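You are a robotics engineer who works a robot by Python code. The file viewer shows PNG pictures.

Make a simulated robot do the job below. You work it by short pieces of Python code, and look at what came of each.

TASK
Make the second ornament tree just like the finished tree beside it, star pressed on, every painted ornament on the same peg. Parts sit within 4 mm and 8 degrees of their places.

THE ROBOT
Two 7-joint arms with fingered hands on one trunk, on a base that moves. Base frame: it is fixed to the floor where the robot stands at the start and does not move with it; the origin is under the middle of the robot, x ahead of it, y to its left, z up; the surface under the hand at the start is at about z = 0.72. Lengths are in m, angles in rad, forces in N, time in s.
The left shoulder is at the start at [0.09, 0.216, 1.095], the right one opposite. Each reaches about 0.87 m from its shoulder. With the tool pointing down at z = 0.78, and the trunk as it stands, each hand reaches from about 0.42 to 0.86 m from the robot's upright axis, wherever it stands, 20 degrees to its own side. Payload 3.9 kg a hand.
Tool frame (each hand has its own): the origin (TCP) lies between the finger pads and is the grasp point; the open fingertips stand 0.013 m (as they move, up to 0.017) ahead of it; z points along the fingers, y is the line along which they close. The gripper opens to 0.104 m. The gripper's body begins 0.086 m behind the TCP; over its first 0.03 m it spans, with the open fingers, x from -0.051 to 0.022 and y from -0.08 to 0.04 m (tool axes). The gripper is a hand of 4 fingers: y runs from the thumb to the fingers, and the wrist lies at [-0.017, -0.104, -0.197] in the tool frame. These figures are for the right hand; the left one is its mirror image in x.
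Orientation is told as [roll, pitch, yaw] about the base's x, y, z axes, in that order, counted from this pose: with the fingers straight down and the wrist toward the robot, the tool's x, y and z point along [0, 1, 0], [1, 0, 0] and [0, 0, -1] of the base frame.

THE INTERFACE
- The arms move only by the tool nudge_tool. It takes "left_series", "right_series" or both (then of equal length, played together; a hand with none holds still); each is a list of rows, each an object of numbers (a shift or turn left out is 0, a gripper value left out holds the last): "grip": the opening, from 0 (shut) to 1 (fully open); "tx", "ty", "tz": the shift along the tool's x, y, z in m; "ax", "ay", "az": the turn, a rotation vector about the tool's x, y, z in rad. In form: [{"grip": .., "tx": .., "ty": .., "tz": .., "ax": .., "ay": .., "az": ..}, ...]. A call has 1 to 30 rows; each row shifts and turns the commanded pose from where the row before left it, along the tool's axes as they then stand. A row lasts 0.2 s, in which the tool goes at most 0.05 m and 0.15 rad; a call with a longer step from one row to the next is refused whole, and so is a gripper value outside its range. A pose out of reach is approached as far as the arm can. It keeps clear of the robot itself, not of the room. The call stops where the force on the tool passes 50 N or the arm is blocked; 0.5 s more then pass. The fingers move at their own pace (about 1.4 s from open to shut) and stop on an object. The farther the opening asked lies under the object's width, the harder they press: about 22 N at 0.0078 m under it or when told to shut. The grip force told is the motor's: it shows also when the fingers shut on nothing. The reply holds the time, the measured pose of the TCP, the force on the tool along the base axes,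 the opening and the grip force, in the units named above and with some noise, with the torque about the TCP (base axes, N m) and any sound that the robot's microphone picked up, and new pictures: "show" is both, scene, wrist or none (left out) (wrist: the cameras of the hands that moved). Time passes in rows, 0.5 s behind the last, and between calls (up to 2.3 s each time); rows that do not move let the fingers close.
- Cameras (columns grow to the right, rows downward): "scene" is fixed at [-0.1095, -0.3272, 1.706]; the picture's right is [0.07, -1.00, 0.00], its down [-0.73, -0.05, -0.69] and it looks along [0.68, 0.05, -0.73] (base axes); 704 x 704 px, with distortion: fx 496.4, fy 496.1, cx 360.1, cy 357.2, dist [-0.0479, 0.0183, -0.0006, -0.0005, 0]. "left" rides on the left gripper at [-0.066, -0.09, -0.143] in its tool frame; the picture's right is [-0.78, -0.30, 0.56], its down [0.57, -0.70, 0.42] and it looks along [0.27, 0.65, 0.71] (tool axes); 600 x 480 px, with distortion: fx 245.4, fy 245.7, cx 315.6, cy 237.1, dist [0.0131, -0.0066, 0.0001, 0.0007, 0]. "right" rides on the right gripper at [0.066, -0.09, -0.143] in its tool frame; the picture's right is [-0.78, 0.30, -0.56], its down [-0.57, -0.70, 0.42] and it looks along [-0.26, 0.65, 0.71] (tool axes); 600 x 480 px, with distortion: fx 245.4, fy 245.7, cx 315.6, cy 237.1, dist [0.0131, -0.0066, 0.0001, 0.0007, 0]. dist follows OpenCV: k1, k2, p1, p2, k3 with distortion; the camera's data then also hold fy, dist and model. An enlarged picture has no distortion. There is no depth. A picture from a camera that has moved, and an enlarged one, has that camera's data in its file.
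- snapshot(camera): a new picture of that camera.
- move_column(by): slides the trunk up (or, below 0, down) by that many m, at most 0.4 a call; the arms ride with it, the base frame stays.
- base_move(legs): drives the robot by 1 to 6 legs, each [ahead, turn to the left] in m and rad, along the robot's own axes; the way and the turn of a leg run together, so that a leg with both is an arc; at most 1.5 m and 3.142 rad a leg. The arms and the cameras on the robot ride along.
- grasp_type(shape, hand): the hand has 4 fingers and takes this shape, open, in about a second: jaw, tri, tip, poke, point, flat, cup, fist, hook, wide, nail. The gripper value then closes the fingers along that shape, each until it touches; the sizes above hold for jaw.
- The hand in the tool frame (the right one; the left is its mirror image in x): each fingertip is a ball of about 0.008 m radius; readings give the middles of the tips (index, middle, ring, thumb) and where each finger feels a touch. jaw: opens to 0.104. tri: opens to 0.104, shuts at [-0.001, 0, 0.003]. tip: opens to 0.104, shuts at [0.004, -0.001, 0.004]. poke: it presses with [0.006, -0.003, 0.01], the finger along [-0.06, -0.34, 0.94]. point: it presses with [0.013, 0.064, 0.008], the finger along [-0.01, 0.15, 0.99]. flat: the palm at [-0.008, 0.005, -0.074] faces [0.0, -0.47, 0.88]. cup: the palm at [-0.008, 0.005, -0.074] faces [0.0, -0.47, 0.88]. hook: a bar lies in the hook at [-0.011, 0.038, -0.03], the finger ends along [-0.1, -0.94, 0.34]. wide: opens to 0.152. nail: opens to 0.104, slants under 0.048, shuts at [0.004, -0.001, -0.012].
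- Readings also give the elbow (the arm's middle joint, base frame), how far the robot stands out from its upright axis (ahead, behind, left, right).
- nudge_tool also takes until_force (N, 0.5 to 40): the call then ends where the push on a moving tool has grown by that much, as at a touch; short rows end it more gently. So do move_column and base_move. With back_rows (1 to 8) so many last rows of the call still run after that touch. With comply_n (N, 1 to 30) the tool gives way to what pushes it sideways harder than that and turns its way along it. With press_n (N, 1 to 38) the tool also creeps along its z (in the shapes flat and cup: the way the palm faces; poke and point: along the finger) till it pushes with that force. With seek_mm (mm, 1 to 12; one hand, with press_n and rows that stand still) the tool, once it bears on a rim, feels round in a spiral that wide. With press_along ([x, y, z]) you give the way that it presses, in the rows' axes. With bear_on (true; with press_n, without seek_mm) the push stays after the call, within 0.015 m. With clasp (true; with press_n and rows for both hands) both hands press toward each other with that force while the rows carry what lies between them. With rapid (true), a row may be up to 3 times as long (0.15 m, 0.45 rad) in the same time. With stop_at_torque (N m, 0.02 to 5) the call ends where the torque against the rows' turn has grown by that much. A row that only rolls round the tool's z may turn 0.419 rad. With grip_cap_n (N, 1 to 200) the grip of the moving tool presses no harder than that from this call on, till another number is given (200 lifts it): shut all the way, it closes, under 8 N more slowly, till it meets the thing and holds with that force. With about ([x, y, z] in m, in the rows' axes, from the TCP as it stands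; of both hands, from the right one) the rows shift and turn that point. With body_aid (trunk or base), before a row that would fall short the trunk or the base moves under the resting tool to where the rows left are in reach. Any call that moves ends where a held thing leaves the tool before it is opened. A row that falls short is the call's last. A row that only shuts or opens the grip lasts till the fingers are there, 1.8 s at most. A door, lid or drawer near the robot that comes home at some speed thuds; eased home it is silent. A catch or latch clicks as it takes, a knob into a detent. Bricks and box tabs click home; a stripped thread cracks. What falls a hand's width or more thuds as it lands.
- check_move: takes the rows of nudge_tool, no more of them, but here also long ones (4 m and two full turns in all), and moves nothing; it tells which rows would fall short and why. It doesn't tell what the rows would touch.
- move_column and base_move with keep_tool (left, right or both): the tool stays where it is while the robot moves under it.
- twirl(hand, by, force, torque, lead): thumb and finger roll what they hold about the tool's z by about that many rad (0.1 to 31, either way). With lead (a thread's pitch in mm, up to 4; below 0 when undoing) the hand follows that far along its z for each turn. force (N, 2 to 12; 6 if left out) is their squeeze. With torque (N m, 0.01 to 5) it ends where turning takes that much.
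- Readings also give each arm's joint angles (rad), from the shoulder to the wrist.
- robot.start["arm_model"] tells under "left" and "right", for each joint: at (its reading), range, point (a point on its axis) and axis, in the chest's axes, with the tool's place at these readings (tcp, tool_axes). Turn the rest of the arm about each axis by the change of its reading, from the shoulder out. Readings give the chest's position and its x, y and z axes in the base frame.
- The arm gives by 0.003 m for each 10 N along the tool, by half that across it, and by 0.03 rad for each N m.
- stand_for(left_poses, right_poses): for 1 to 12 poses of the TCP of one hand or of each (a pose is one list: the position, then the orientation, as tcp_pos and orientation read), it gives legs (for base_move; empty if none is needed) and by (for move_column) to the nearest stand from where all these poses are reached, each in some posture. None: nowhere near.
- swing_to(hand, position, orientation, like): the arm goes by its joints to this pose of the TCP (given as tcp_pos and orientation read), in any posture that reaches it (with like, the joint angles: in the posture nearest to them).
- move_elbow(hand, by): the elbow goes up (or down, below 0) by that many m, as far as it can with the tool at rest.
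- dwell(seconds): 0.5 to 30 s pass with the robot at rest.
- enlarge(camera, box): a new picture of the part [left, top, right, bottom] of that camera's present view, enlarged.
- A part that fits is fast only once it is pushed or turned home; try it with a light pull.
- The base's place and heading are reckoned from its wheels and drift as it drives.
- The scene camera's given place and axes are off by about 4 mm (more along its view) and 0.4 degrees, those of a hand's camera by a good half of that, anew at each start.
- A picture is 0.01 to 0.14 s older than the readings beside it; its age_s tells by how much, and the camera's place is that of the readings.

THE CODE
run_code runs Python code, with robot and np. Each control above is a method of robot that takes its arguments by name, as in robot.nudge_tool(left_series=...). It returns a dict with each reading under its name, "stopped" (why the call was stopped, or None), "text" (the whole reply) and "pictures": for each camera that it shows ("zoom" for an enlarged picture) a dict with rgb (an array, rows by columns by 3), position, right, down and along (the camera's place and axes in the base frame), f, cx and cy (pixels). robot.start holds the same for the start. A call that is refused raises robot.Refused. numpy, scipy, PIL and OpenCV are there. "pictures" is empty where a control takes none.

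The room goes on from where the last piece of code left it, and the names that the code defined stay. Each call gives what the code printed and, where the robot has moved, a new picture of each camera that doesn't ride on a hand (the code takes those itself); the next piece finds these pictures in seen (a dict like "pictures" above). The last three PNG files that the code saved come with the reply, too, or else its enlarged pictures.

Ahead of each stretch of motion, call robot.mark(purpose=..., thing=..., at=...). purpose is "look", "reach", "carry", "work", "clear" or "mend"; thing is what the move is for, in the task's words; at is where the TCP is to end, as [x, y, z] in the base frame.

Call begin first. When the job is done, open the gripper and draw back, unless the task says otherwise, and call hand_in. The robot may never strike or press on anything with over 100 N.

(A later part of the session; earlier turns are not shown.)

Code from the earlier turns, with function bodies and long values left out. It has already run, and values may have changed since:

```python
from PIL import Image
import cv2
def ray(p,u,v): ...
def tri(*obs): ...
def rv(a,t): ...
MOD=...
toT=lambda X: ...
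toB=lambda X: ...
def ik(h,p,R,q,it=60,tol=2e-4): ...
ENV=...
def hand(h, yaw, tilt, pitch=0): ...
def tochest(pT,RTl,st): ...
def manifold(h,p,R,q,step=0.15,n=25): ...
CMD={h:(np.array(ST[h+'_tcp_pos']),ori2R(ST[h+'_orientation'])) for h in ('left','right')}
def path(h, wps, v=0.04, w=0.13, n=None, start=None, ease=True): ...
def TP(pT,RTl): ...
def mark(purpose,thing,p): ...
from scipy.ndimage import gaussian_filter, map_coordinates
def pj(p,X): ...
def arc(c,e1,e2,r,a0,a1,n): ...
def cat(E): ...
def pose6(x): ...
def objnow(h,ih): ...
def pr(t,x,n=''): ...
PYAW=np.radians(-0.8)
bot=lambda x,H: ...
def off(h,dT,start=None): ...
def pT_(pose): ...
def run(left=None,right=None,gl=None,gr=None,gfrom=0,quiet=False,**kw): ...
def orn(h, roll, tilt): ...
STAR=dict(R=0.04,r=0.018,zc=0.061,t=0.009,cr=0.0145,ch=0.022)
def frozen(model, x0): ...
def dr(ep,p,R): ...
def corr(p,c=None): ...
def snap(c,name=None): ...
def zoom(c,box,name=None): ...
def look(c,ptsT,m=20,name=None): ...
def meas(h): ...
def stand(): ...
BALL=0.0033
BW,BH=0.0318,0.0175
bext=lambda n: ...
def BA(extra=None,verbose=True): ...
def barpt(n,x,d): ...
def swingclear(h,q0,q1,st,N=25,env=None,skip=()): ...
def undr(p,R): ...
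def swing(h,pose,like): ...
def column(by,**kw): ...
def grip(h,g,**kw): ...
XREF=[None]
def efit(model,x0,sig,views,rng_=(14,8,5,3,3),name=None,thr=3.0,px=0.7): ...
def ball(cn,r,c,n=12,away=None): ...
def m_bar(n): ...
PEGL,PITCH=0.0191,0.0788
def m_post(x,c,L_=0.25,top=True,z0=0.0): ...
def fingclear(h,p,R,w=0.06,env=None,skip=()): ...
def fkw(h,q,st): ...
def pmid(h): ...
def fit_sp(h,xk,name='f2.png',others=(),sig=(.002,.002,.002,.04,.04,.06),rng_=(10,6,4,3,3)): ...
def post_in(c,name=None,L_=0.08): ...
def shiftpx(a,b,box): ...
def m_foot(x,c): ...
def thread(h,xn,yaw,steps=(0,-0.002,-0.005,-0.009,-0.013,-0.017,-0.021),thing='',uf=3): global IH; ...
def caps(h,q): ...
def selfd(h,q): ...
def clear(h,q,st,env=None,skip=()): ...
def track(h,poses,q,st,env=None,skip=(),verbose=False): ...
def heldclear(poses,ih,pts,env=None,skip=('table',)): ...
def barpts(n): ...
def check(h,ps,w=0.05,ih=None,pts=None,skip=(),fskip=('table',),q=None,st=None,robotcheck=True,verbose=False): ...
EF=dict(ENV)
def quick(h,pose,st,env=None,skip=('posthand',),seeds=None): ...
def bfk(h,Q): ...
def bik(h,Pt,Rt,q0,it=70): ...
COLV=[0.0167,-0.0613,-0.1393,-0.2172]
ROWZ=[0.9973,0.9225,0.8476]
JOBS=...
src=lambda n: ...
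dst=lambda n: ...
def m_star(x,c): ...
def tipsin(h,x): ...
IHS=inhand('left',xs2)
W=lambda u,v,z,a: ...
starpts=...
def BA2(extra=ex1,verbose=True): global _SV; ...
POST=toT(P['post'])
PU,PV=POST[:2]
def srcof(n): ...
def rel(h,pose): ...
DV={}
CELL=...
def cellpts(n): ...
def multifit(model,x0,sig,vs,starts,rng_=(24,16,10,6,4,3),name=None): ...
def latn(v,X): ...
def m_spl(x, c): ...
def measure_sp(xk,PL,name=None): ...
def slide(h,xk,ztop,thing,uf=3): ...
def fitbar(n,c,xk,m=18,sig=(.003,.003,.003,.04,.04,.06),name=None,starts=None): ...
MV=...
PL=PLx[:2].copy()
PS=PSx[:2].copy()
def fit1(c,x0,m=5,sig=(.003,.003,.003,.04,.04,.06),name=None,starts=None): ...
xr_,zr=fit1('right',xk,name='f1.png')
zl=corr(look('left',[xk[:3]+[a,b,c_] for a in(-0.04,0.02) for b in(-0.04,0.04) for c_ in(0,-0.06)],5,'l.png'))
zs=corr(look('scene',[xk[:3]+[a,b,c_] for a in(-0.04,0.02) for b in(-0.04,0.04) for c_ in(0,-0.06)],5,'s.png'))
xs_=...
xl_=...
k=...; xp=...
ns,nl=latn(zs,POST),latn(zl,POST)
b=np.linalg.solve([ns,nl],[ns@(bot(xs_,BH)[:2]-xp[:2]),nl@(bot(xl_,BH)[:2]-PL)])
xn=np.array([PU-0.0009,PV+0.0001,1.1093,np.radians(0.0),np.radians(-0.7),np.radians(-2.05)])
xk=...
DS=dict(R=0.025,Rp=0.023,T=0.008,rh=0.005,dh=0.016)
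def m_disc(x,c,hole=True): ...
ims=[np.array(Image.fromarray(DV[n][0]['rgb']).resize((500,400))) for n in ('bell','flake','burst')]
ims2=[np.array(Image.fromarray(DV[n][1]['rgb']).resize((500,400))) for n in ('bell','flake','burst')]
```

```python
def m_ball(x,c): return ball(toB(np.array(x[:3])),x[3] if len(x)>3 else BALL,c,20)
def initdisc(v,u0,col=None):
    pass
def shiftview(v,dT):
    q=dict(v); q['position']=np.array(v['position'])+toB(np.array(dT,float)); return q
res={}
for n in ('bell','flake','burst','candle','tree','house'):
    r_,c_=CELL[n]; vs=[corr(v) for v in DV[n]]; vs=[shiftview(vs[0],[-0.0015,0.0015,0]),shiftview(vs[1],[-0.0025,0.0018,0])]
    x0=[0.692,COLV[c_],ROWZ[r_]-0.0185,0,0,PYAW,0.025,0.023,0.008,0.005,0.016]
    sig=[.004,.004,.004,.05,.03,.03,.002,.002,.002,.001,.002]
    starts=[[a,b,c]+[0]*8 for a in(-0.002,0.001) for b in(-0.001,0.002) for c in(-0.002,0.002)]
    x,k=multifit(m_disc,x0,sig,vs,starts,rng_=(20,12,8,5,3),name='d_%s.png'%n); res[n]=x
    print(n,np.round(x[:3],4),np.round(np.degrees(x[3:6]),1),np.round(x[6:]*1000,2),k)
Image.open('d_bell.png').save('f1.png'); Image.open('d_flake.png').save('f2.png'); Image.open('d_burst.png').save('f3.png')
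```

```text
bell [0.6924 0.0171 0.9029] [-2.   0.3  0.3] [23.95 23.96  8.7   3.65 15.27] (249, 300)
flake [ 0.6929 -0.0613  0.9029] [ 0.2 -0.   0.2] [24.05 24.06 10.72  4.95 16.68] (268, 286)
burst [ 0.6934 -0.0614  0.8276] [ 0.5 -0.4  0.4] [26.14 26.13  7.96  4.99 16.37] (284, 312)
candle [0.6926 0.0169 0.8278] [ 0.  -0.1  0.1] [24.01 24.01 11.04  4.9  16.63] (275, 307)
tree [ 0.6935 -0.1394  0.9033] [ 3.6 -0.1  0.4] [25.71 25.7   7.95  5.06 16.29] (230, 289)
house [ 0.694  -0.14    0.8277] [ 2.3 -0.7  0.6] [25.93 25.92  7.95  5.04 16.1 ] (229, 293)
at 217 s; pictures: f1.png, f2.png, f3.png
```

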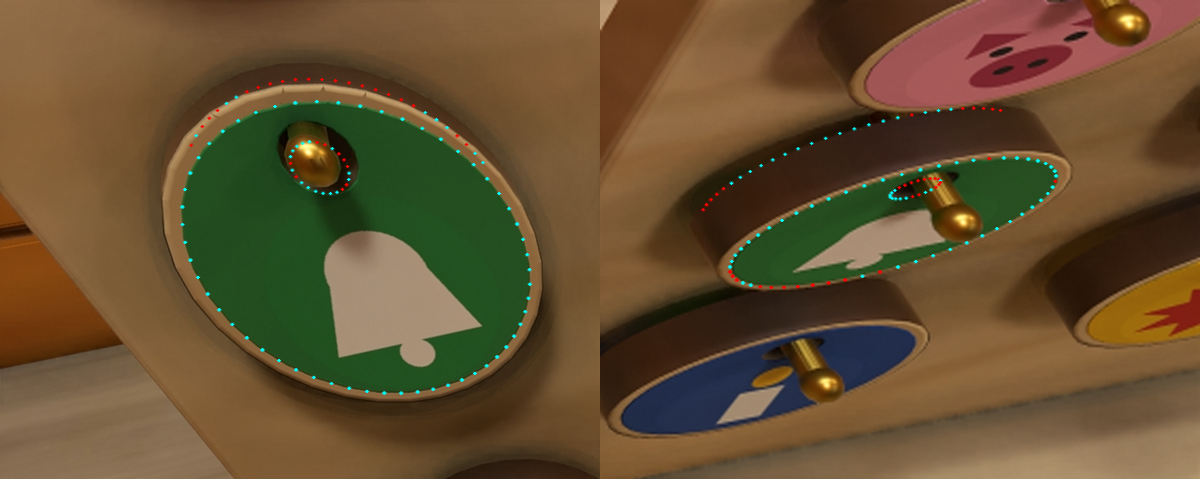

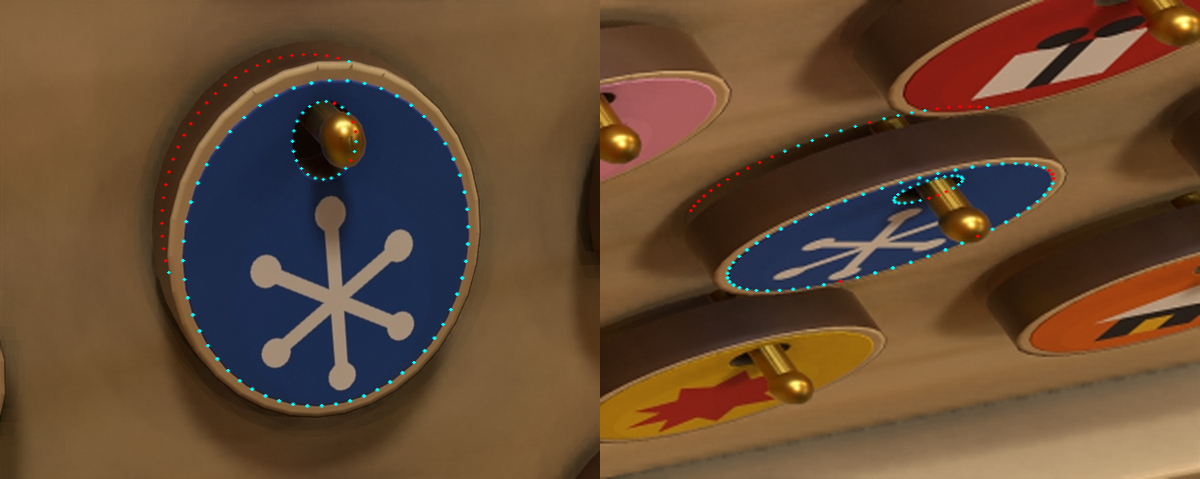

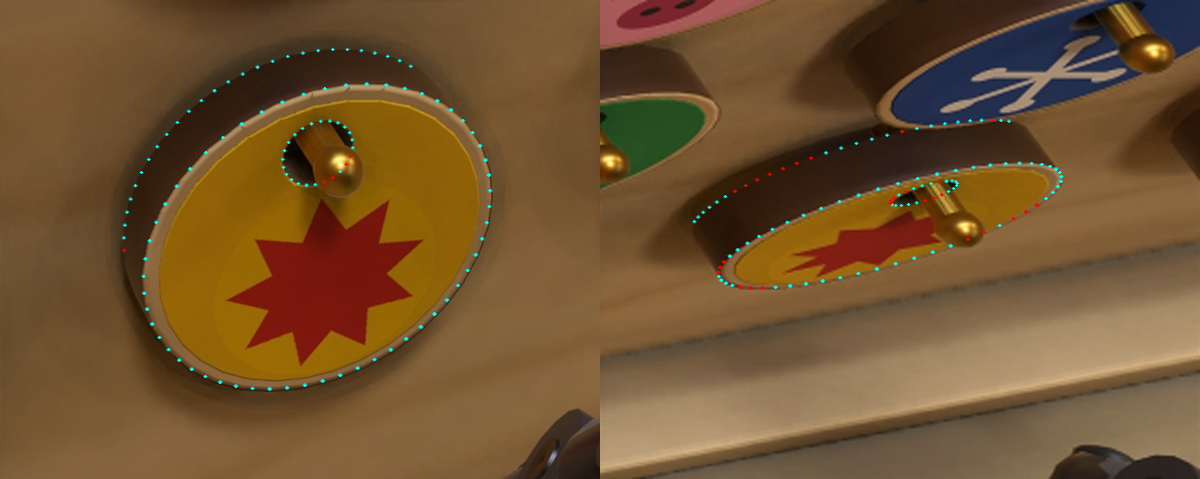

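```python
DS.update(R=0.026,Rp=0.024,T=0.008,rh=0.005,dh=0.0165)
def m_disc(x,c,hole=True):
    # x[:3]: centre of the painted face; e1 points to the back
    p,R=pose6(x); e1,e2,e3=R.T; Ro,Rp,T,rh,dh=x[6:11] if len(x)>6 else [DS[k] for k in('R','Rp','T','rh','dh')]
    pr_,Rr_=pose6(x if XREF[0] is None else XREF[0]); cl=Rr_.T@(c-pr_); E=[arc(p+0.0006*e1,e2,e3,Ro,0,2*np.pi,56),arc(p,e2,e3,Rp,0,2*np.pi,56)]
    a=np.arctan2(cl[2],cl[1]); rho=np.hypot(cl[1],cl[2])
    if rho>1.6*DS['R']:
        th=np.arccos(DS['R']/rho)*0.8; E.append(arc(p+(T+0.0006)*e1,e2,e3,Ro,a-th,a+th,28))
    if hole: E.append(arc(p+dh*e3,e2,e3,rh,0,2*np.pi,24))
    return cat(E)
def m_paint(x,c):
    p,R=pose6(x); return arc(p,R[:,1],R[:,2],DS['Rp'],0,2*np.pi,64)
def paintview(v,x):
    p,R=pose6(x); X=arc(p,R[:,1],R[:,2],0.019,0,2*np.pi,60)[0]; u=pj(v,X).round().astype(int); H,W=v['rgb'].shape[:2]; u=np.clip(u,0,[W-1,H-1])
    im=gaussian_filter(v['rgb'].astype(float),(1,1,0)); cs=im[u[:,1],u[:,0]]; D=np.linalg.norm(cs[:,None]-cs[None],axis=-1); col=cs[(D<14).sum(1).argmax()]
    nrm=lambda a:np.concatenate([(a+8)/(a+8).sum(-1,keepdims=True)*300,np.log((a+8).sum(-1,keepdims=True))*45],-1)
    d=np.linalg.norm(nrm(im)-nrm(col),axis=-1); m=(d<20).astype(np.uint8)
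    n_,lab=cv2.connectedComponents(m); ids=lab[u[:,1],u[:,0]]; ids=ids[ids>0]; keep=[i for i in set(ids) if (ids==i).sum()>=6]; m=np.isin(lab,keep).astype(np.uint8)
    cnt,_=cv2.findContours(m,cv2.RETR_EXTERNAL,cv2.CHAIN_APPROX_NONE); m2=np.zeros_like(m); cv2.drawContours(m2,cnt,-1,1,-1)
    q=dict(v); q['rgb']=np.repeat((m2*200)[...,None],3,-1).astype(np.uint8); return q
def fitdisc(vs,x0,sig=(.004,.004,.004,.08,.05,.05),name=None,rng1=(30,20,12,6,4)):
    s1=list(sig); s1[3]=1e-5; s1[4]=min(s1[4],0.03); s1[5]=min(s1[5],0.03)
    x1,sd,k1=efit(m_paint,x0,s1,[paintview(v,x0) for v in vs],rng_=rng1)
    best=None
    for dr_ in (0,-0.07,0.07):
        x_,sd,k=efit(m_disc,x1+np.array([0,0,0,dr_,0,0]),sig,vs,rng_=(5,4,3,3))
        if best is None or k[0]>best[1][0]: best=(x_,k)
    x,sd,k=efit(m_disc,best[0],sig,vs,rng_=(3,),name=name); return x,k
def fitball(vs,b0,sig=(.003,.003,.003),name=None,r=None):
    x,k=multifit(lambda x,c:ball(toB(np.array(x[:3])),r or BALL,c,24),b0,sig,vs,[[0,a,b] for a in(-.0015,0,.0015) for b in(-.0015,0,.0015)],rng_=(8,5,3),name=name); return x,k
DP={}
for n in ('bell','flake','burst','candle','tree','house','heart','sock'):
    r_,c_=CELL[n]; vs=[corr(v) for v in DV[n]]; vs=[shiftview(vs[0],[-0.0015,0.0015,0]),shiftview(vs[1],[-0.0025,0.0018,0])]
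    if c_==3: vs=vs[:1]
    x,k=fitdisc(vs,np.array([0.6928,COLV[c_],ROWZ[r_]-0.0197,0,0,0.004]),name='d_%s.png'%n); DP[n]=x
    b,kb=fitball(vs,x[:3]+[-0.0088,0,0.0195])
    print(n,np.round(x[:3],4),np.round(np.degrees(x[3:6]),1),k,'ball rel',np.round((b-x[:3])*1000,1),kb)
print(BALL,PEGL)
Image.open('d_bell.png').save('f1.png'); Image.open('d_tree.png').save('f2.png')
```

```text
bell [0.6922 0.017  0.9031] [-0.2 -0.2  0.8] (261, 306) ball rel [-7.7  0.1 19.3] (32, 45)
flake [ 0.6926 -0.0612  0.9032] [ 0.2 -0.1  0.7] (243, 305) ball rel [-7.8  0.1 19.3] (38, 41)
burst [ 0.6928 -0.0614  0.8278] [ 0.2 -0.1  0.6] (243, 302) ball rel [-7.6  0.2 19.5] (26, 34)
candle [0.6924 0.0169 0.8279] [-0.1 -0.3  0.4] (248, 318) ball rel [-8.   0.  19.8] (30, 41)
tree [ 0.6937 -0.1406  0.9029] [ 1.   0.8 -0. ] (198, 261) ball rel [-8.7  1.2 19.6] (31, 41)
house [ 0.6935 -0.1402  0.8272] [ 0.5 -0.1  0. ] (210, 306) ball rel [-8.   0.6 19.8] (27, 34)
heart [ 0.6925 -0.2179  0.9035] [ 0.  -0.2  0.2] (126, 147) ball rel [-3.8 -4.9 17.7] (15, 18)
sock [ 0.6929 -0.2181  0.828 ] [ 0.1 -0.3  0.3] (124, 156) ball rel [-3.9 -4.8 16.2] (21, 23)
0.0033 0.0191
at 217 s; pictures: d_sock.png, f1.png, f2.png
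```

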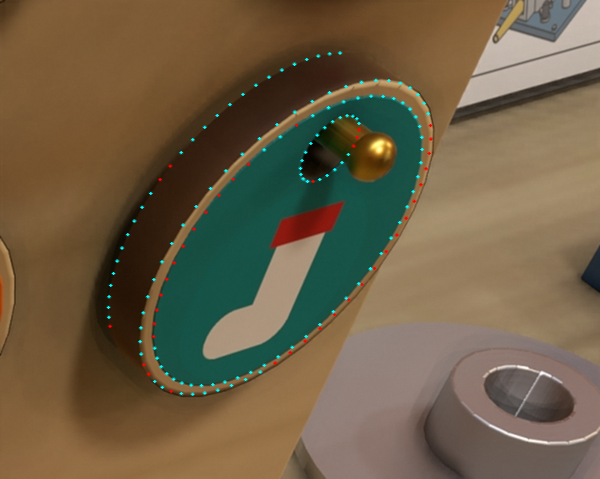

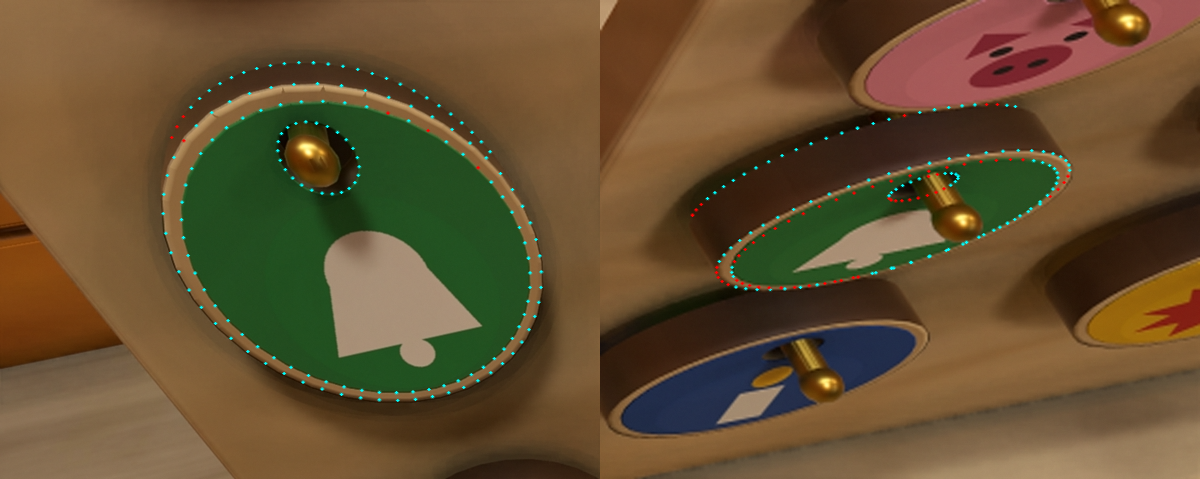

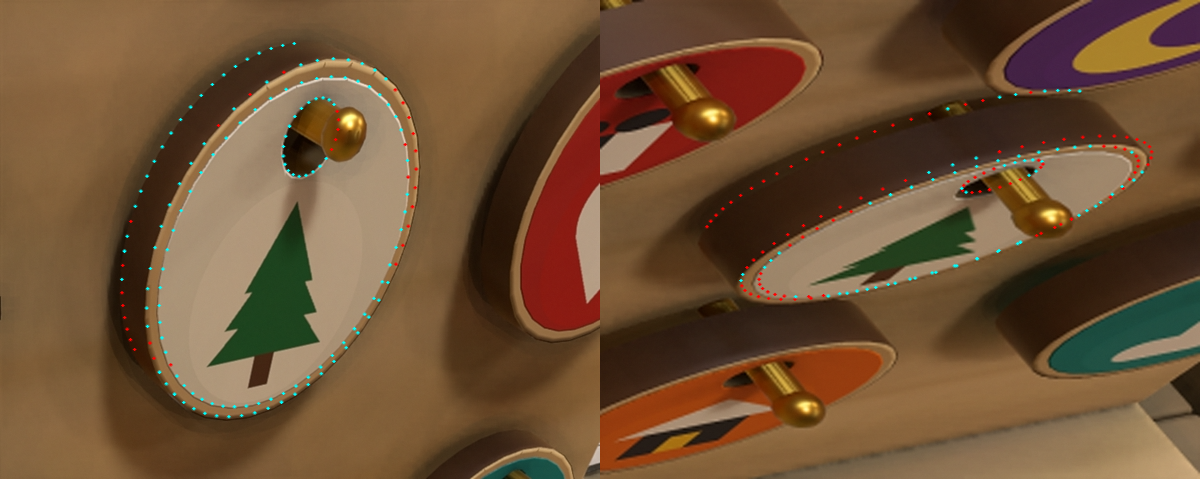

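```python
r1,r2,l1=corr(MV['r1']),corr(MV['r2']),corr(MV['l1'])
for nm,(rv_,ur,ul) in {'tree':(r1,(301,211),(341,208)),'moon':(r1,(497,146),(332,75)),'flake':(r2,(254,181),(383,292)),'pig':(r2,(395,106),(370,159)),'bell':(r2,(169,379),(421,368))}.items():
    B,e=tri((rv_,*ur),(l1,*ul)); B=toT(B)
    x0=np.array([B[0],B[1]+0.0078,B[2]-0.0195,0,0,np.radians(90)])
    x,sd,k=efit(m_disc,x0,(.002,.002,.002,.02,.02,.06),[rv_],rng_=(10,6,4,3),name='mm_%s.png'%nm)
    # ball along the peg axis: intersect its ray with the peg line
    p,R=pose6(x); o,d=ray(rv_,*ur); A=np.c_[d,R[:,0]]; s=np.linalg.lstsq(A,p+0.0195*R[:,2]-o,rcond=None)[0]
    print(nm,B.round(4),e.round(4),'disc',x[:3].round(4),np.degrees(x[3:]).round(1),k,'ball ahead mm',round(s[1]*1000,1))
Image.open('mm_tree.png').save('f1.png'); Image.open('mm_flake.png').save('f2.png')
```

```text
tree [0.5868 0.5231 0.9872] [0.0005 0.0005] disc [0.5886 0.532  0.9675] [ 0.2 -0.2 90.3] (150, 159) ball ahead mm 7.1
moon [0.6643 0.5231 0.9873] [0.0005 0.0005] disc [0.6674 0.5322 0.9675] [ 0.1 -1.  89.6] (156, 163) ball ahead mm 7.1
flake [0.5484 0.523  0.913 ] [0.0003 0.0003] disc [0.5497 0.5322 0.8926] [-0.4  0.3 89.8] (151, 159) ball ahead mm 8.0
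pig [0.6262 0.5238 0.9128] [0.0001 0.0001] disc [0.628  0.5321 0.8931] [-0.3 -0.4 89.7] (135, 141) ball ahead mm 7.4
bell [0.5094 0.5228 0.839 ] [0.0003 0.0003] disc [0.5109 0.5331 0.8174] [ 0.5  0.3 90.5] (151, 155) ball ahead mm 8.2
at 217 s; pictures: mm_bell.png, f1.png, f2.png
```

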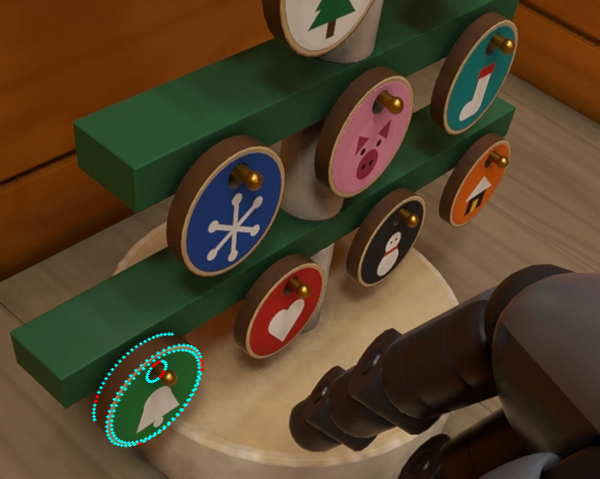

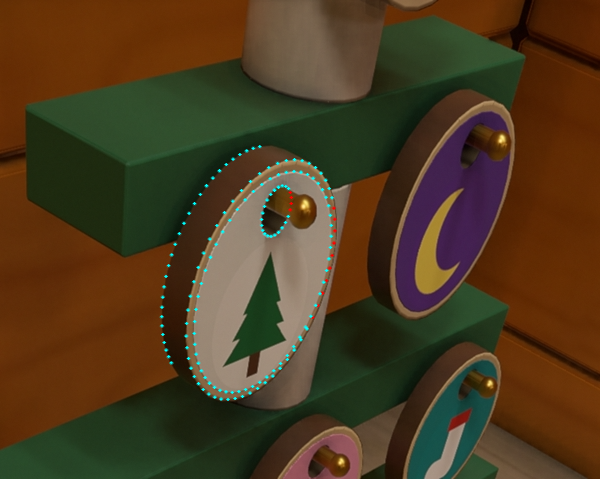

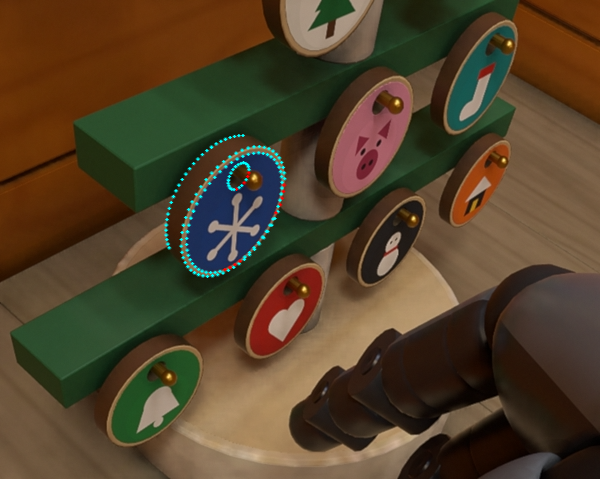

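```python
ENV['bar1']=EF['bar1']
BYAW=0.003
def srcx(n):
    r_,c_=CELL[n]; return np.array([0.6926,[0.0170,-0.0613,-0.1396,-0.2179][c_],[0.9782,0.9030,0.8278][r_],0,0,BYAW])
BARZ=[0.8452,0.9185,0.9923,1.0662]; BYW=[-1.1,-1.6,-0.6,-0.9]
def pegT(n):
    k=JOBS[n][2]; yw=np.radians(BYW[k]); R=rv([0,0,1],yw); return np.array([PU,PV,BARZ[k]-BH/2])+R@np.array([-0.035,JOBS[n][3]*PITCH,0])
def dstx(n):
    yw=np.radians(BYW[JOBS[n][2]]); return np.array([*(pegT(n)+[0.0077,0,-0.0195]),0,0,yw])
def gpose(x,roll,back=0.0015,h='right',tilt=0):
    p,R=pose6(x); Rt=R@orn(h,roll,tilt); return p-back*R[:,0],Rt
st=stand(); print(st)
EB={k:v for k,v in ENV.items() if k not in('discs','board','bar1','bar2','bar3','bar4','sp1','sp2','sp3','sp4','post')}
import time; t0=time.time()
seeds=[[0.7,0.6,-0.8,1.7,0.4,-1.3,1.3],[0.5,0.3,-0.3,1.8,1.5,-0.6,-1.0],[0.0,0.3,0,1.9,0.5,0.3,0],[0.2,0.5,-0.5,1.8,2.0,-0.5,-2.0],[0.2,0.5,-0.5,1.8,-1,-0.5,1.0],[0.2,0.5,-0.5,1.8,-1,0.5,2.5]]
def sols(h,pose,st,env=EB,seeds=seeds):
    pc,Rc=tochest(*pT_(pose),st); out=[]; m=MOD[h]['lim']
    for s in seeds:
        q,ok=ik(h,pc,Rc,s,it=50,tol=7e-4)
        if ok:
            ms=[qq for qq in manifold(h,pc,Rc,q,0.3,6) if qq[1]>0.15 and selfd(h,qq)>0.03]
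            if ms:
                sc=[min(min((qq-m[:,0]).min(),(m[:,1]-qq).min()),0.5)+min(clear(h,qq,st,env)[0],0.04)*10 for qq in ms]; out.append(ms[int(np.argmax(sc))])
    return out
for dz in (0,-0.1):
  st2=tuple(np.array(st)+[0,0,0,dz]); print('dz',dz)
  for roll in (20,60,100,140,170):
    row=[]
    for x in (srcx('sock'),srcx('snowman'),srcx('bell'),dstx('bell'),dstx('house'),dstx('burst')):
        ss=sols('right',gpose(x,roll),st2,seeds=seeds[:4])
        m=MOD['right']['lim']
        row.append('   --   ' if not ss else '%3d m%.1f'%max((clear('right',q,st2,EB)[0]*1000,min((q-m[:,0]).min(),(m[:,1]-q).min())) for q in ss))
    print(roll,row,round(time.time()-t0))
```

```text
(np.float64(0.03573601321290516), np.float64(0.04415167047829022), np.float64(0.3347773281672728), np.float64(1.2028008914698212))
dz 0
20 [' 55 m0.7', '124 m0.3', '112 m0.4', '   --   ', '   --   ', '   --   '] 1
60 [' 55 m0.6', '131 m0.4', '130 m0.6', '   --   ', ' 29 m0.3', '216 m0.5'] 2
100 [' 62 m0.7', '137 m0.4', '132 m0.6', '   --   ', ' 29 m0.7', '223 m0.5'] 3
140 [' 72 m0.7', '129 m0.6', '139 m0.6', '   --   ', ' 35 m0.7', '168 m0.5'] 4
170 [' 34 m0.8', '122 m0.5', '109 m0.8', '   --   ', ' 23 m0.9', '168 m0.5'] 4
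dz -0.1
20 [' 55 m0.4', '124 m0.2', ' 76 m0.4', '   --   ', '   --   ', '   --   '] 5
60 [' 55 m0.5', '131 m0.2', '130 m0.4', '   --   ', ' 29 m0.4', '216 m0.5'] 6
100 [' 62 m0.5', '137 m0.5', '102 m0.4', '   --   ', ' 29 m0.5', '223 m0.4'] 7
140 [' 72 m0.7', '129 m0.5', '139 m0.4', ' 52 m0.6', ' 35 m0.4', '112 m0.4'] 8
170 [' 34 m0.6', '122 m0.5', '109 m0.5', ' 23 m0.6', ' 23 m0.5', ' 78 m0.4'] 9
at 217 s; pictures: none, as the robot has not moved
```

```python
ROLL=163
ORDER=['bell','heart','snowman','house','flake','pig','sock','tree','moon','burst']
def back(pose,d,dz=0): return off('right',[-d,0,dz],pose)
def carrywps(g0,g1):
    a=toT(g0[0]); b=toT(g1[0]); R0_=pT_(g0)[1]; R1=pT_(g1)[1]; w=[]
    zm=max(a[2],b[2])*0.5+min(a[2],b[2])*0.5
    w.append(TP([a[0]-0.03,a[1],a[2]],R0_))
    vc=min(0.02,b[1]-0.09)
    if a[1]<-0.1: w.append(TP([0.61,a[1]*0.5+0.0,a[2]*0.7+b[2]*0.3],R0_))
    w.append(TP([0.55,max(a[1],vc-0.03) if a[1]>-0.03 else vc-0.02,zm],R1))
    w.append(TP([0.512,max(0.085,b[1]-0.12),b[2]*0.85+a[2]*0.15],R1))
    w.append(TP([b[0]-0.008,b[1]-0.006,b[2]],R1)); w.append(g1); return w
discpts=[(d,0.026*np.cos(a),0.026*np.sin(a)) for d in(0,0.009) for a in np.linspace(0,2*np.pi,12,endpoint=False)]
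def ihof(g,x): po,Ro=pose6(x); return g[1].T@(po-g[0]),g[1].T@Ro
st=stand(); dz=-0.10; st2=tuple(np.array(st)+[0,0,0,dz])
g0=gpose(srcx('bell'),ROLL); preH=back(g0,0.04,-dz)
ps=path('right',[off('right',[0,0,0.045]),TP([0.585,0.15,1.12],hand('right',89,-22)),TP([0.615,0.06,1.06],hand('right',89,-60)@rv([0,0,1],-0.15)),preH])
c=check('right',ps,w=0.095,fskip=('table','bar1'),verbose=3); q=c[2]
SKF=('table','discs','board')
for n in ORDER:
    g0=gpose(srcx(n),ROLL); g1=gpose(dstx(n),ROLL); ih=ihof(g0,srcx(n)); pre1=back(g1,0.026,0.003); print(n)
    if n!='bell':
        w=carrywps(back(g0,0.0),prev)[::-1][1:-1]+[back(g0,0.035),g0]; ps=path('right',w,start=prev); t=track('right',ps,q,st2,EB); q=t[2][-1]; print('  fetch',len(ps),t[0],t[1],t[3],q.round(2))
    else: q=track('right',path('right',[g0],start=back(g0,0.04)),q,st2,EB)[2][-1]
    ps=path('right',carrywps(g0,pre1),start=g0); t=track('right',ps,q,st2); q=t[2][-1]
    fc=min(fingclear('right',*a,w=0.052,skip=SKF) for a in ps); hc=heldclear(ps,ih,discpts,skip=SKF); print('  carry',len(ps),t[0],t[1],t[3],q.round(2),fc,hc); prev=pre1
```

```text
0 [0.582 0.242 1.083]  [ 1.16  0.75 -0.77  1.77  1.47 -1.31 -0.09] (0.051, 'palm', 'post')
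    3 [0.584 0.179 1.119]  [ 1.09  0.98 -0.7   2.08  1.34 -1.29 -0.07] (0.096, 'palm', 'post')
    6 [0.592 0.11  1.107]  [ 0.86  1.25 -0.65  2.37  1.06 -1.13 -0.17] (0.111, 'palm', 'bar1')
    9 [0.611 0.067 1.067]  [ 0.42  1.26 -0.55  2.47  0.53 -0.97 -0.34] (0.105, 'palm', 'bar1')
    12 [0.633 0.034 1.03 ]  [ 0.11  1.2  -0.56  2.37 -0.08 -0.7  -0.4 ] (0.103, 'palm', 'bar2')
    15 [0.651 0.017 1.003]  [-0.06  1.02 -0.5   2.18 -0.53 -0.47 -0.42] (0.083, 'palm', 'discs')
right 16 rows arm (0.051, 'palm', 'post', 0) margin 0.05 ik True end [-0.06  1.02 -0.5   2.18 -0.53 -0.47 -0.42] | fingers (0.017, 'idx', 'post', 3) | held (9,) | every row is in reach
bell
  carry 15 (0.039, 'cam', 'table', 13) 0.22 True [ 0.75  0.17 -1.4   1.42 -0.7  -1.14 -0.1 ] (-0.0, 'th', 'bar4') (0.002, 'bar4', 14)
heart
  fetch 18 (0.039, 'cam', 'table', 0) 0.18 True [ 0.37  2.   -1.11  1.84 -1.85 -0.66  1.76]
  carry 17 (0.037, 'palm', 'base', 16) 0.18 True [ 0.62  0.41 -1.38  1.71 -0.77 -1.15 -0.14] (0.001, 'idx', 'bar4') (0.004, 'bar4', 16)
snowman
  fetch 17 (0.039, 'cam', 'table', 0) 0.08 True [ 0.45  2.2  -1.06  1.94 -1.89 -0.61  1.95]
  carry 15 (0.036, 'palm', 'base', 14) 0.07 True [ 0.58  0.68 -1.43  1.94 -0.82 -1.16 -0.06] (0.003, 'th', 'bar4') (0.005, 'bar4', 14)
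house
  fetch 13 (0.039, 'cam', 'table', 0) 0.28 True [ 0.52  1.69 -1.3   1.8  -1.63 -0.64  1.35]
  carry 11 (0.039, 'cam', 'table', 9) 0.28 True [ 0.47  0.94 -1.42  2.11 -0.92 -1.1   0.03] (0.004, 'th', 'bar4') (0.007, 'bar4', 10)
flake
  fetch 10 (0.041, 'cam', 'table', 0) 0.18 True [ 0.54  1.7  -1.15  2.01 -1.22 -0.5   0.93]
  carry 14 (0.063, 'palm', 'discs', 0) 0.07 True [ 0.81  0.33 -1.37  1.75 -0.56 -1.28 -0.24] (0.0, 'th', 'bar3') (0.002, 'bar3', 13)
pig
  fetch 14 (0.109, 'palm', 'base', 1) 0.03 False [ 0.25  1.36 -0.62  2.2  -0.35 -0.52 -0.18]
  carry 12 (0.062, 'palm', 'discs', 0) 0.03 False [ 0.28  0.32 -1.05  1.97 -0.81 -1.03 -0.62] (0.002, 'th', 'bar3') (0.004, 'bar3', 11)
sock
  fetch 16 (0.047, 'cam', 'table', 13) 0.18 True [-0.36  1.6  -0.27  1.69 -2.18 -0.51  1.81]
  carry 14 (0.046, 'cam', 'table', 0) 0.15 True [ 0.13  0.57 -1.    2.19 -0.81 -0.97 -0.59] (0.005, 'th', 'bar3') (0.007, 'bar3', 13)
tree
  fetch 12 (0.104, 'fore0', 'table', 0) 0.08 True [-0.41  1.    0.06  1.94 -0.93  0.14  0.05]
  carry 15 (0.062, 'palm', 'discs', 0) 0.03 False [ 0.46  0.19 -1.03  1.98 -0.65 -1.18 -0.77] (0.001, 'th', 'bar2') (0.004, 'bar2', 14)
moon
  fetch 15 (0.076, 'elbow', 'table', 0) 0.03 False [-0.46  1.2   0.26  2.   -1.21  0.17  0.59]
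  carry 13 (0.061, 'palm', 'discs', 0) 0.03 False [-1.12  2.54  0.89  2.41 -0.22 -0.89  0.53] (0.002, 'th', 'bar2') (0.005, 'bar2', 12)
burst
  fetch 12 (0.082, 'cam', 'table', 8) 0.03 False [-1.12  2.54  0.22  1.86 -1.07 -0.87  1.41]
  carry 14 (0.067, 'palm', 'discs', 0) 0.03 False [-1.12  2.54  1.12  2.39  0.03 -0.87  0.35] (0.002, 'th', 'bar1') (0.005, 'bar1', 13)
at 217 s; pictures: scene
```

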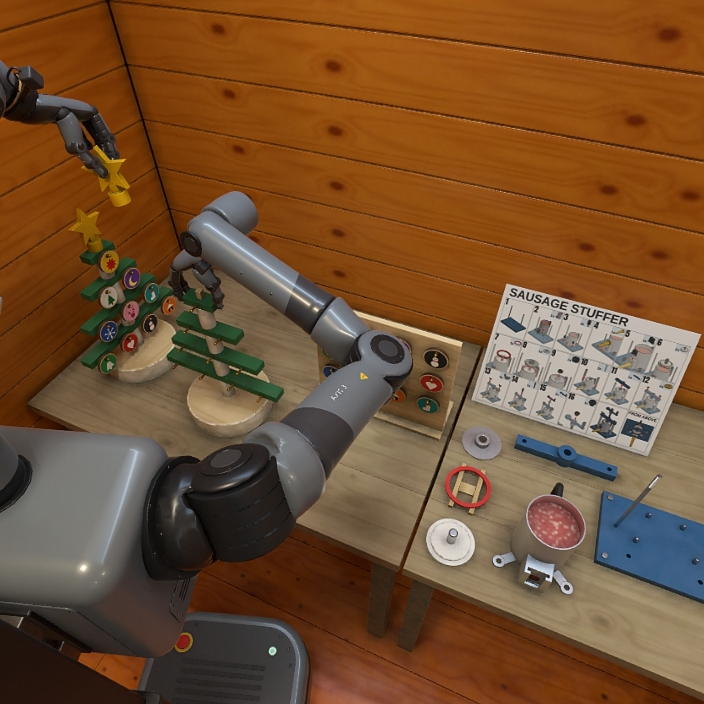

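```python
for dz in (0,0.05):
  st2=tuple(np.array(st)+[0,0,0,dz]); print('=== dz',dz)
  print({n:len(sols('right',gpose(dstx(n),ROLL),st2,seeds=[[0.62,0.41,-1.38,1.71,-0.77,-1.15,-0.14]])) for n in ORDER})
  q=np.array([0.62,0.41,-1.38,1.71,-0.77,-1.15,-0.14]); prev=back(gpose(dstx('heart'),ROLL),0.026,0.003)
  for n in ORDER[1:]:
    g0=gpose(srcx(n),ROLL); g1=gpose(dstx(n),ROLL); ih=ihof(g0,srcx(n)); pre1=back(g1,0.026,0.003)
    w=carrywps(back(g0,0.0),prev)[::-1][1:-1]+[back(g0,0.035),g0]; ps=path('right',w,start=prev); t=track('right',ps,q,st2,EB); q=t[2][-1]; print(n,'  fetch',len(ps),t[0],t[1],t[3],q.round(2))
    ps=path('right',carrywps(g0,pre1),start=g0); t=track('right',ps,q,st2); q=t[2][-1]
    print('        carry',len(ps),t[0],t[1],t[3],q.round(2)); prev=pre1
```

```text
=== dz 0
{'bell': 0, 'heart': 1, 'snowman': 1, 'house': 1, 'flake': 1, 'pig': 1, 'sock': 1, 'tree': 1, 'moon': 1, 'burst': 1}
heart   fetch 17 (0.039, 'cam', 'table', 0) 0.49 True [ 0.53  1.72 -1.42  1.64 -1.84 -0.77  1.62]
        carry 17 (0.037, 'palm', 'base', 16) 0.49 True [ 0.56  0.32 -1.45  1.39 -0.97 -1.04  0.13]
snowman   fetch 17 (0.039, 'cam', 'table', 0) 0.36 True [ 0.47  1.93 -1.24  1.8  -1.85 -0.68  1.71]
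        carry 15 (0.036, 'palm', 'base', 14) 0.37 True [ 0.46  0.57 -1.44  1.61 -1.05 -1.04  0.16]
house   fetch 13 (0.039, 'cam', 'table', 0) 0.62 True [ 0.53  1.42 -1.45  1.51 -1.7  -0.77  1.35]
        carry 11 (0.039, 'cam', 'table', 9) 0.62 True [ 0.38  0.81 -1.43  1.78 -1.15 -1.01  0.26]
flake   fetch 10 (0.041, 'cam', 'table', 0) 0.49 True [ 0.52  1.46 -1.29  1.78 -1.41 -0.61  1.01]
        carry 14 (0.062, 'palm', 'discs', 0) 0.37 True [ 0.64  0.26 -1.39  1.49 -0.81 -1.11 -0.08]
pig   fetch 14 (0.109, 'palm', 'base', 1) 0.27 True [ 0.56  1.4  -1.16  1.98 -0.92 -0.58  0.47]
        carry 12 (0.062, 'palm', 'discs', 0) 0.27 True [ 0.54  0.5  -1.39  1.75 -0.87 -1.11 -0.08]
sock   fetch 16 (0.047, 'cam', 'table', 13) 0.47 True [ 0.45  1.5  -1.41  1.42 -1.88 -0.84  1.59]
        carry 14 (0.047, 'cam', 'table', 0) 0.43 True [ 0.42  0.75 -1.36  1.94 -0.95 -1.07 -0.02]
tree   fetch 12 (0.11, 'palm', 'base', 0) 0.37 True [ 0.41  1.61 -1.21  1.73 -1.68 -0.64  1.35]
        carry 15 (0.062, 'palm', 'discs', 0) 0.24 True [ 0.64  0.42 -1.33  1.83 -0.69 -1.19 -0.26]
moon   fetch 15 (0.152, 'wrist', 'sheet', 14) 0.15 True [ 0.3   1.81 -0.99  1.9  -1.62 -0.55  1.39]
        carry 13 (0.061, 'palm', 'discs', 0) 0.14 True [ 0.5   0.66 -1.29  2.06 -0.76 -1.14 -0.26]
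burst   fetch 12 (0.047, 'cam', 'table', 9) 0.24 True [ 0.39  1.26 -1.19  1.56 -1.61 -0.62  1.1 ]
        carry 14 (0.047, 'cam', 'table', 0) 0.12 True [ 0.65  0.53 -1.23  2.1  -0.56 -1.28 -0.43]
=== dz 0.05
{'bell': 0, 'heart': 1, 'snowman': 1, 'house': 1, 'flake': 1, 'pig': 1, 'sock': 1, 'tree': 1, 'moon': 1, 'burst': 1}
heart   fetch 17 (0.039, 'cam', 'table', 0) 0.67 True [ 0.58  1.57 -1.55  1.49 -1.82 -0.85  1.58]
        carry 17 (0.037, 'palm', 'base', 16) 0.65 True [ 0.54  0.25 -1.49  1.18 -1.06 -1.01  0.29]
snowman   fetch 17 (0.039, 'cam', 'table', 0) 0.53 True [ 0.54  1.79 -1.4   1.7  -1.85 -0.74  1.64]
        carry 15 (0.036, 'palm', 'base', 14) 0.53 True [ 0.46  0.5  -1.48  1.42 -1.14 -1.02  0.31]
house   fetch 13 (0.039, 'cam', 'table', 0) 0.81 True [ 0.57  1.27 -1.56  1.33 -1.7  -0.85  1.39]
        carry 11 (0.039, 'cam', 'table', 9) 0.81 True [ 0.39  0.73 -1.49  1.59 -1.22 -1.02  0.4 ]
flake   fetch 10 (0.041, 'cam', 'table', 0) 0.66 True [ 0.57  1.35 -1.41  1.64 -1.47 -0.69  1.07]
        carry 14 (0.062, 'palm', 'discs', 0) 0.54 True [ 0.61  0.21 -1.43  1.32 -0.9  -1.06  0.06]
pig   fetch 14 (0.109, 'palm', 'base', 1) 0.42 True [ 0.58  1.32 -1.27  1.85 -1.08 -0.61  0.61]
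        carry 12 (0.062, 'palm', 'discs', 0) 0.42 True [ 0.52  0.46 -1.43  1.59 -0.96 -1.07  0.06]
sock   fetch 16 (0.047, 'cam', 'table', 13) 0.64 True [ 0.51  1.34 -1.54  1.23 -1.86 -0.93  1.6 ]
        carry 14 (0.047, 'cam', 'table', 0) 0.61 True [ 0.42  0.71 -1.42  1.78 -1.05 -1.05  0.13]
tree   fetch 12 (0.11, 'palm', 'base', 0) 0.53 True [ 0.49  1.48 -1.37  1.59 -1.7  -0.72  1.35]
        carry 15 (0.062, 'palm', 'discs', 0) 0.39 True [ 0.61  0.41 -1.37  1.7  -0.79 -1.13 -0.14]
moon   fetch 15 (0.152, 'wrist', 'sheet', 14) 0.3 True [ 0.42  1.68 -1.19  1.8  -1.65 -0.61  1.35]
        carry 13 (0.061, 'palm', 'discs', 0) 0.29 True [ 0.48  0.65 -1.35  1.93 -0.86 -1.09 -0.12]
burst   fetch 12 (0.047, 'cam', 'table', 9) 0.39 True [ 0.48  1.14 -1.36  1.38 -1.64 -0.72  1.18]
        carry 14 (0.047, 'cam', 'table', 0) 0.26 True [ 0.6   0.54 -1.29  2.   -0.67 -1.21 -0.32]
at 217 s; pictures: none, as the robot has not moved
```

```python
g0=gpose(srcx('bell'),ROLL); pre=back(g0,0.035)
mark('clear','1-peg bar',CMD['right'][0]+[0,0,0.05])
grip('right',0.92)
ps=path('right',[off('right',[0,0,0.05]),TP([0.585,0.15,1.12],hand('right',89,-20)),TP([0.615,0.045,1.04],hand('right',89,-55)@rv([0,0,1],-0.12)),TP([0.635,0.017,0.93],orn('right',ROLL+2,6)),pre])
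c=check('right',ps,w=0.085,fskip=('table','bar1'),verbose=3)
print([fingclear('right',*p,w=0.093,env={'bar1':ENV['bar1'],'post':ENV['post']})[0] for p in ps[:7]])
```

```text
right T [0.582  0.2422 1.0637] err mm [ 0.   0.1 -0.6] rot deg [ 0.02 -0.1  -0.09] F [ 0.1  0.  -0.8] w 0.0935 gf 0.2 q [ 1.13  0.74 -0.79  1.77  1.44 -1.28 -0.1 ] chest z 1.2029
 tips [[0.0122, 0.0557, 0.0033], [-0.0107, 0.0548, 0.0042], [-0.0302, -0.0073, -0.0552], [0.0, -0.0559, 0.0021]] touch [[0.0104, 0.0376, 0.0033], [-0.0109, 0.0377, 0.0041], None, [-0.0001, -0.0337, 0.0031]] None
    0 [0.582 0.242 1.084]  [ 1.16  0.75 -0.77  1.77  1.47 -1.31 -0.09] (0.052, 'palm', 'post')
    3 [0.584 0.172 1.12 ]  [ 1.07  1.   -0.68  2.09  1.36 -1.29 -0.08] (0.1, 'palm', 'post')
    6 [0.598 0.087 1.092]  [ 0.74  1.33 -0.6   2.4   1.05 -1.05 -0.21] (0.114, 'palm', 'bar1')
    9 [0.617 0.041 1.031]  [ 0.23  1.31 -0.53  2.45  0.36 -0.8  -0.32] (0.112, 'palm', 'bar2')
    12 [0.625 0.022 0.978]  [-0.1   1.03 -0.53  2.25 -0.41 -0.52 -0.37] (0.091, 'palm', 'bar3')
    15 [0.647 0.017 0.913]  [-0.23  0.6  -0.38  1.9  -0.97 -0.13 -0.38] (0.059, 'palm', 'bar4')
right 17 rows arm (0.052, 'palm', 'post', 0) margin 0.05 ik True end [-0.18  0.66 -0.43  1.88 -0.91 -0.18 -0.36] | fingers (0.01, 'th', 'discs', 16) | held (9,) | every row is in reach
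[0.011, 0.038, 0.021, 0.02, 0.038, 0.043, 0.058]
at 218 s; pictures: scene
```

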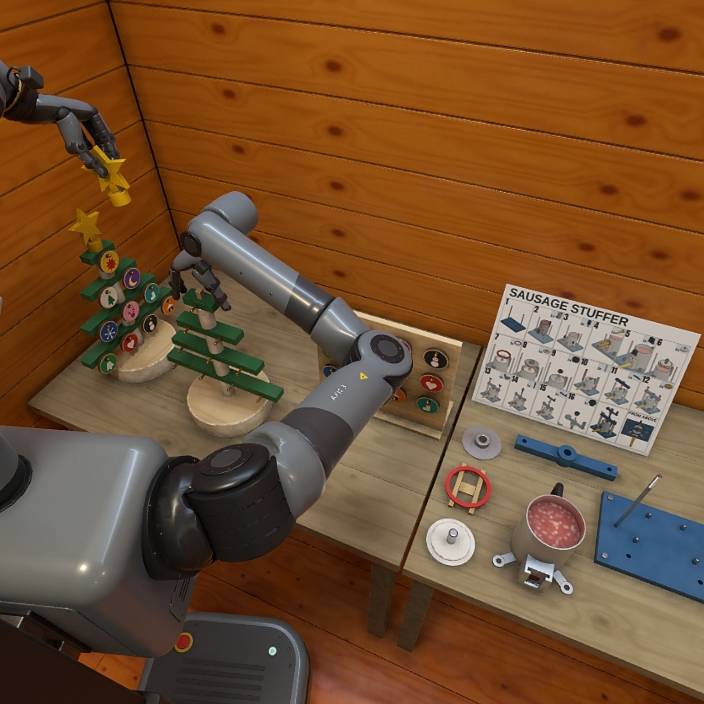

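```python
ps=path('right',[off('right',[0,0,0.058]),TP([0.588,0.15,1.13],hand('right',89,-20)),TP([0.617,0.045,1.04],hand('right',89,-55)@rv([0,0,1],-0.12)),TP([0.637,0.017,0.93],orn('right',ROLL+2,6)),pre])
c=check('right',ps,w=0.07,fskip=('table','bar1'))
if c[1] and c[0]>0.008:
    mark('reach','bell ornament',g0[0])
    r=run(right=ps+[ps[-1]],gr=0.66,gfrom=6)
snap('right','r.png'); snap('left','l.png')
```

```text
right 18 rows arm (0.051, 'palm', 'post', 0) margin 0.06 ik True end [-0.14  0.74 -0.46  1.86 -1.06 -0.2  -0.13] | fingers (0.01, 'th', 'discs', 17) | held (9,) | every row is in reach
right T [0.6586 0.0172 0.9009] err mm [ 2.5  0.2 -2.1] rot deg [-0.15 -0.29  0.24] F [ 0.3 -0.2  0.3] w 0.0687 gf 0.1 q [-0.14  0.71 -0.45  1.85 -1.04 -0.19 -0.17] chest z 1.2036
at 222 s; pictures: scene, r.png, l.png
```

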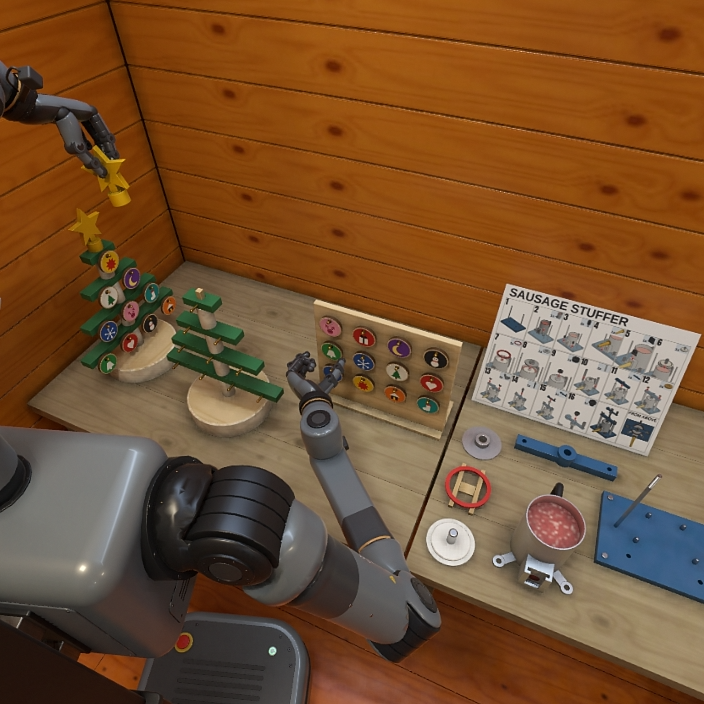

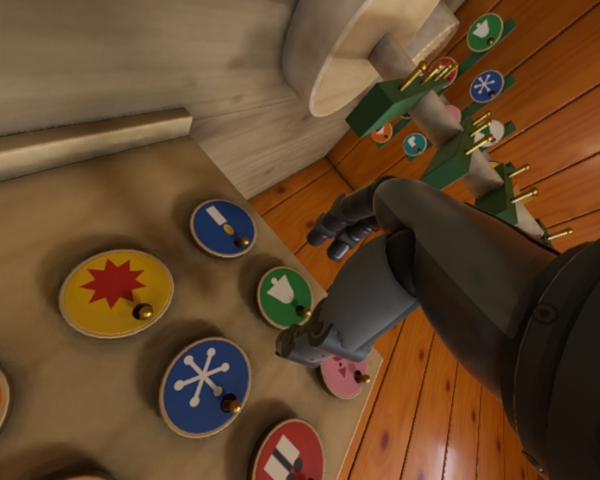

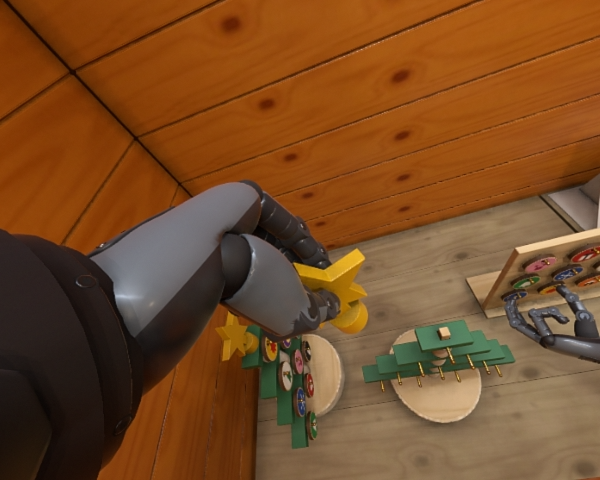

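```python
print(STAR); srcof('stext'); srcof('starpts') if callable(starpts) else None
xk=objnow('left',IHS); pr('kin',xk)
def starviews(xk,cams=('left','scene')):
    p,R=pose6(xk); pts=[toT(p+R@np.array(e)) for e in [(0,0.042,0.07),(0,-0.042,0.07),(0,0,0.1),(0.016,0,-0.012),(-0.016,0,-0.012),(0,0.02,0),(0,-0.02,0)]]
    return [corr(look(c,pts,10)) for c in cams]
zl,zs=starviews(xk)
xl_,k=multifit(m_star,xk,(.003,.003,.003,.05,.05,.08),[zl],[[0]*6,[0,0,0,0.03,0,0],[0,0,0,-0.03,0,0]],name='f1.png'); pr('left',xl_,k)
xs_,k=multifit(m_star,xl_,(.003,.003,.003,.05,.05,.08),[zs],[[0]*6,[0.002,-0.002,0,0,0,0],[-0.002,0.002,0,0,0,0]],name='f2.png'); pr('scene',xs_,k)
```

```text
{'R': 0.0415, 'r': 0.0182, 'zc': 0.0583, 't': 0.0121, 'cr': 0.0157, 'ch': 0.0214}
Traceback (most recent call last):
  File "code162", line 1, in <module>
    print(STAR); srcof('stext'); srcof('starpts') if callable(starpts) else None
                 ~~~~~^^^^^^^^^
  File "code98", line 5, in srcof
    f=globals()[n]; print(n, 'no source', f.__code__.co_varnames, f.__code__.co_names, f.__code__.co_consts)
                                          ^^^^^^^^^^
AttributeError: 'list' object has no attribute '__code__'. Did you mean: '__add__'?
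at 222 s; pictures: none, as the robot has not moved
```

```python
xk=objnow('left',IHS); pr('kin',xk)
def starviews(xk,cams=('left','scene')):
    p,R=pose6(xk); pts=[toT(p+R@np.array(e)) for e in [(0,0.042,0.07),(0,-0.042,0.07),(0,0,0.1),(0.016,0,-0.012),(-0.016,0,-0.012),(0,0.02,0),(0,-0.02,0)]]
    return [corr(look(c,pts,10)) for c in cams]
zl,zs=starviews(xk)
xl_,k=multifit(m_star,xk,(.003,.003,.003,.05,.05,.08),[zl],[[0]*6,[0,0,0,0.03,0,0],[0,0,0,-0.03,0,0]],name='f1.png'); pr('left',xl_,k)
xs_,k=multifit(m_star,xl_,(.003,.003,.003,.05,.05,.08),[zs],[[0]*6,[0.002,-0.002,0,0,0,0],[-0.002,0.002,0,0,0,0]],name='f2.png'); pr('scene',xs_,k)
zoom('scene',[62,195,132,285],'m.png')
```

```text
kin [0.5694 0.3497 1.2578] [-9.9  -1.62 21.74] [] 
left [0.5682 0.3496 1.2572] [-10.09   0.67  19.79] [] (84, 109)
scene [0.5721 0.3572 1.2552] [-9.35 -0.02 19.37] [] (109, 137)
at 222 s; pictures: f1.png, f2.png, m.png
```

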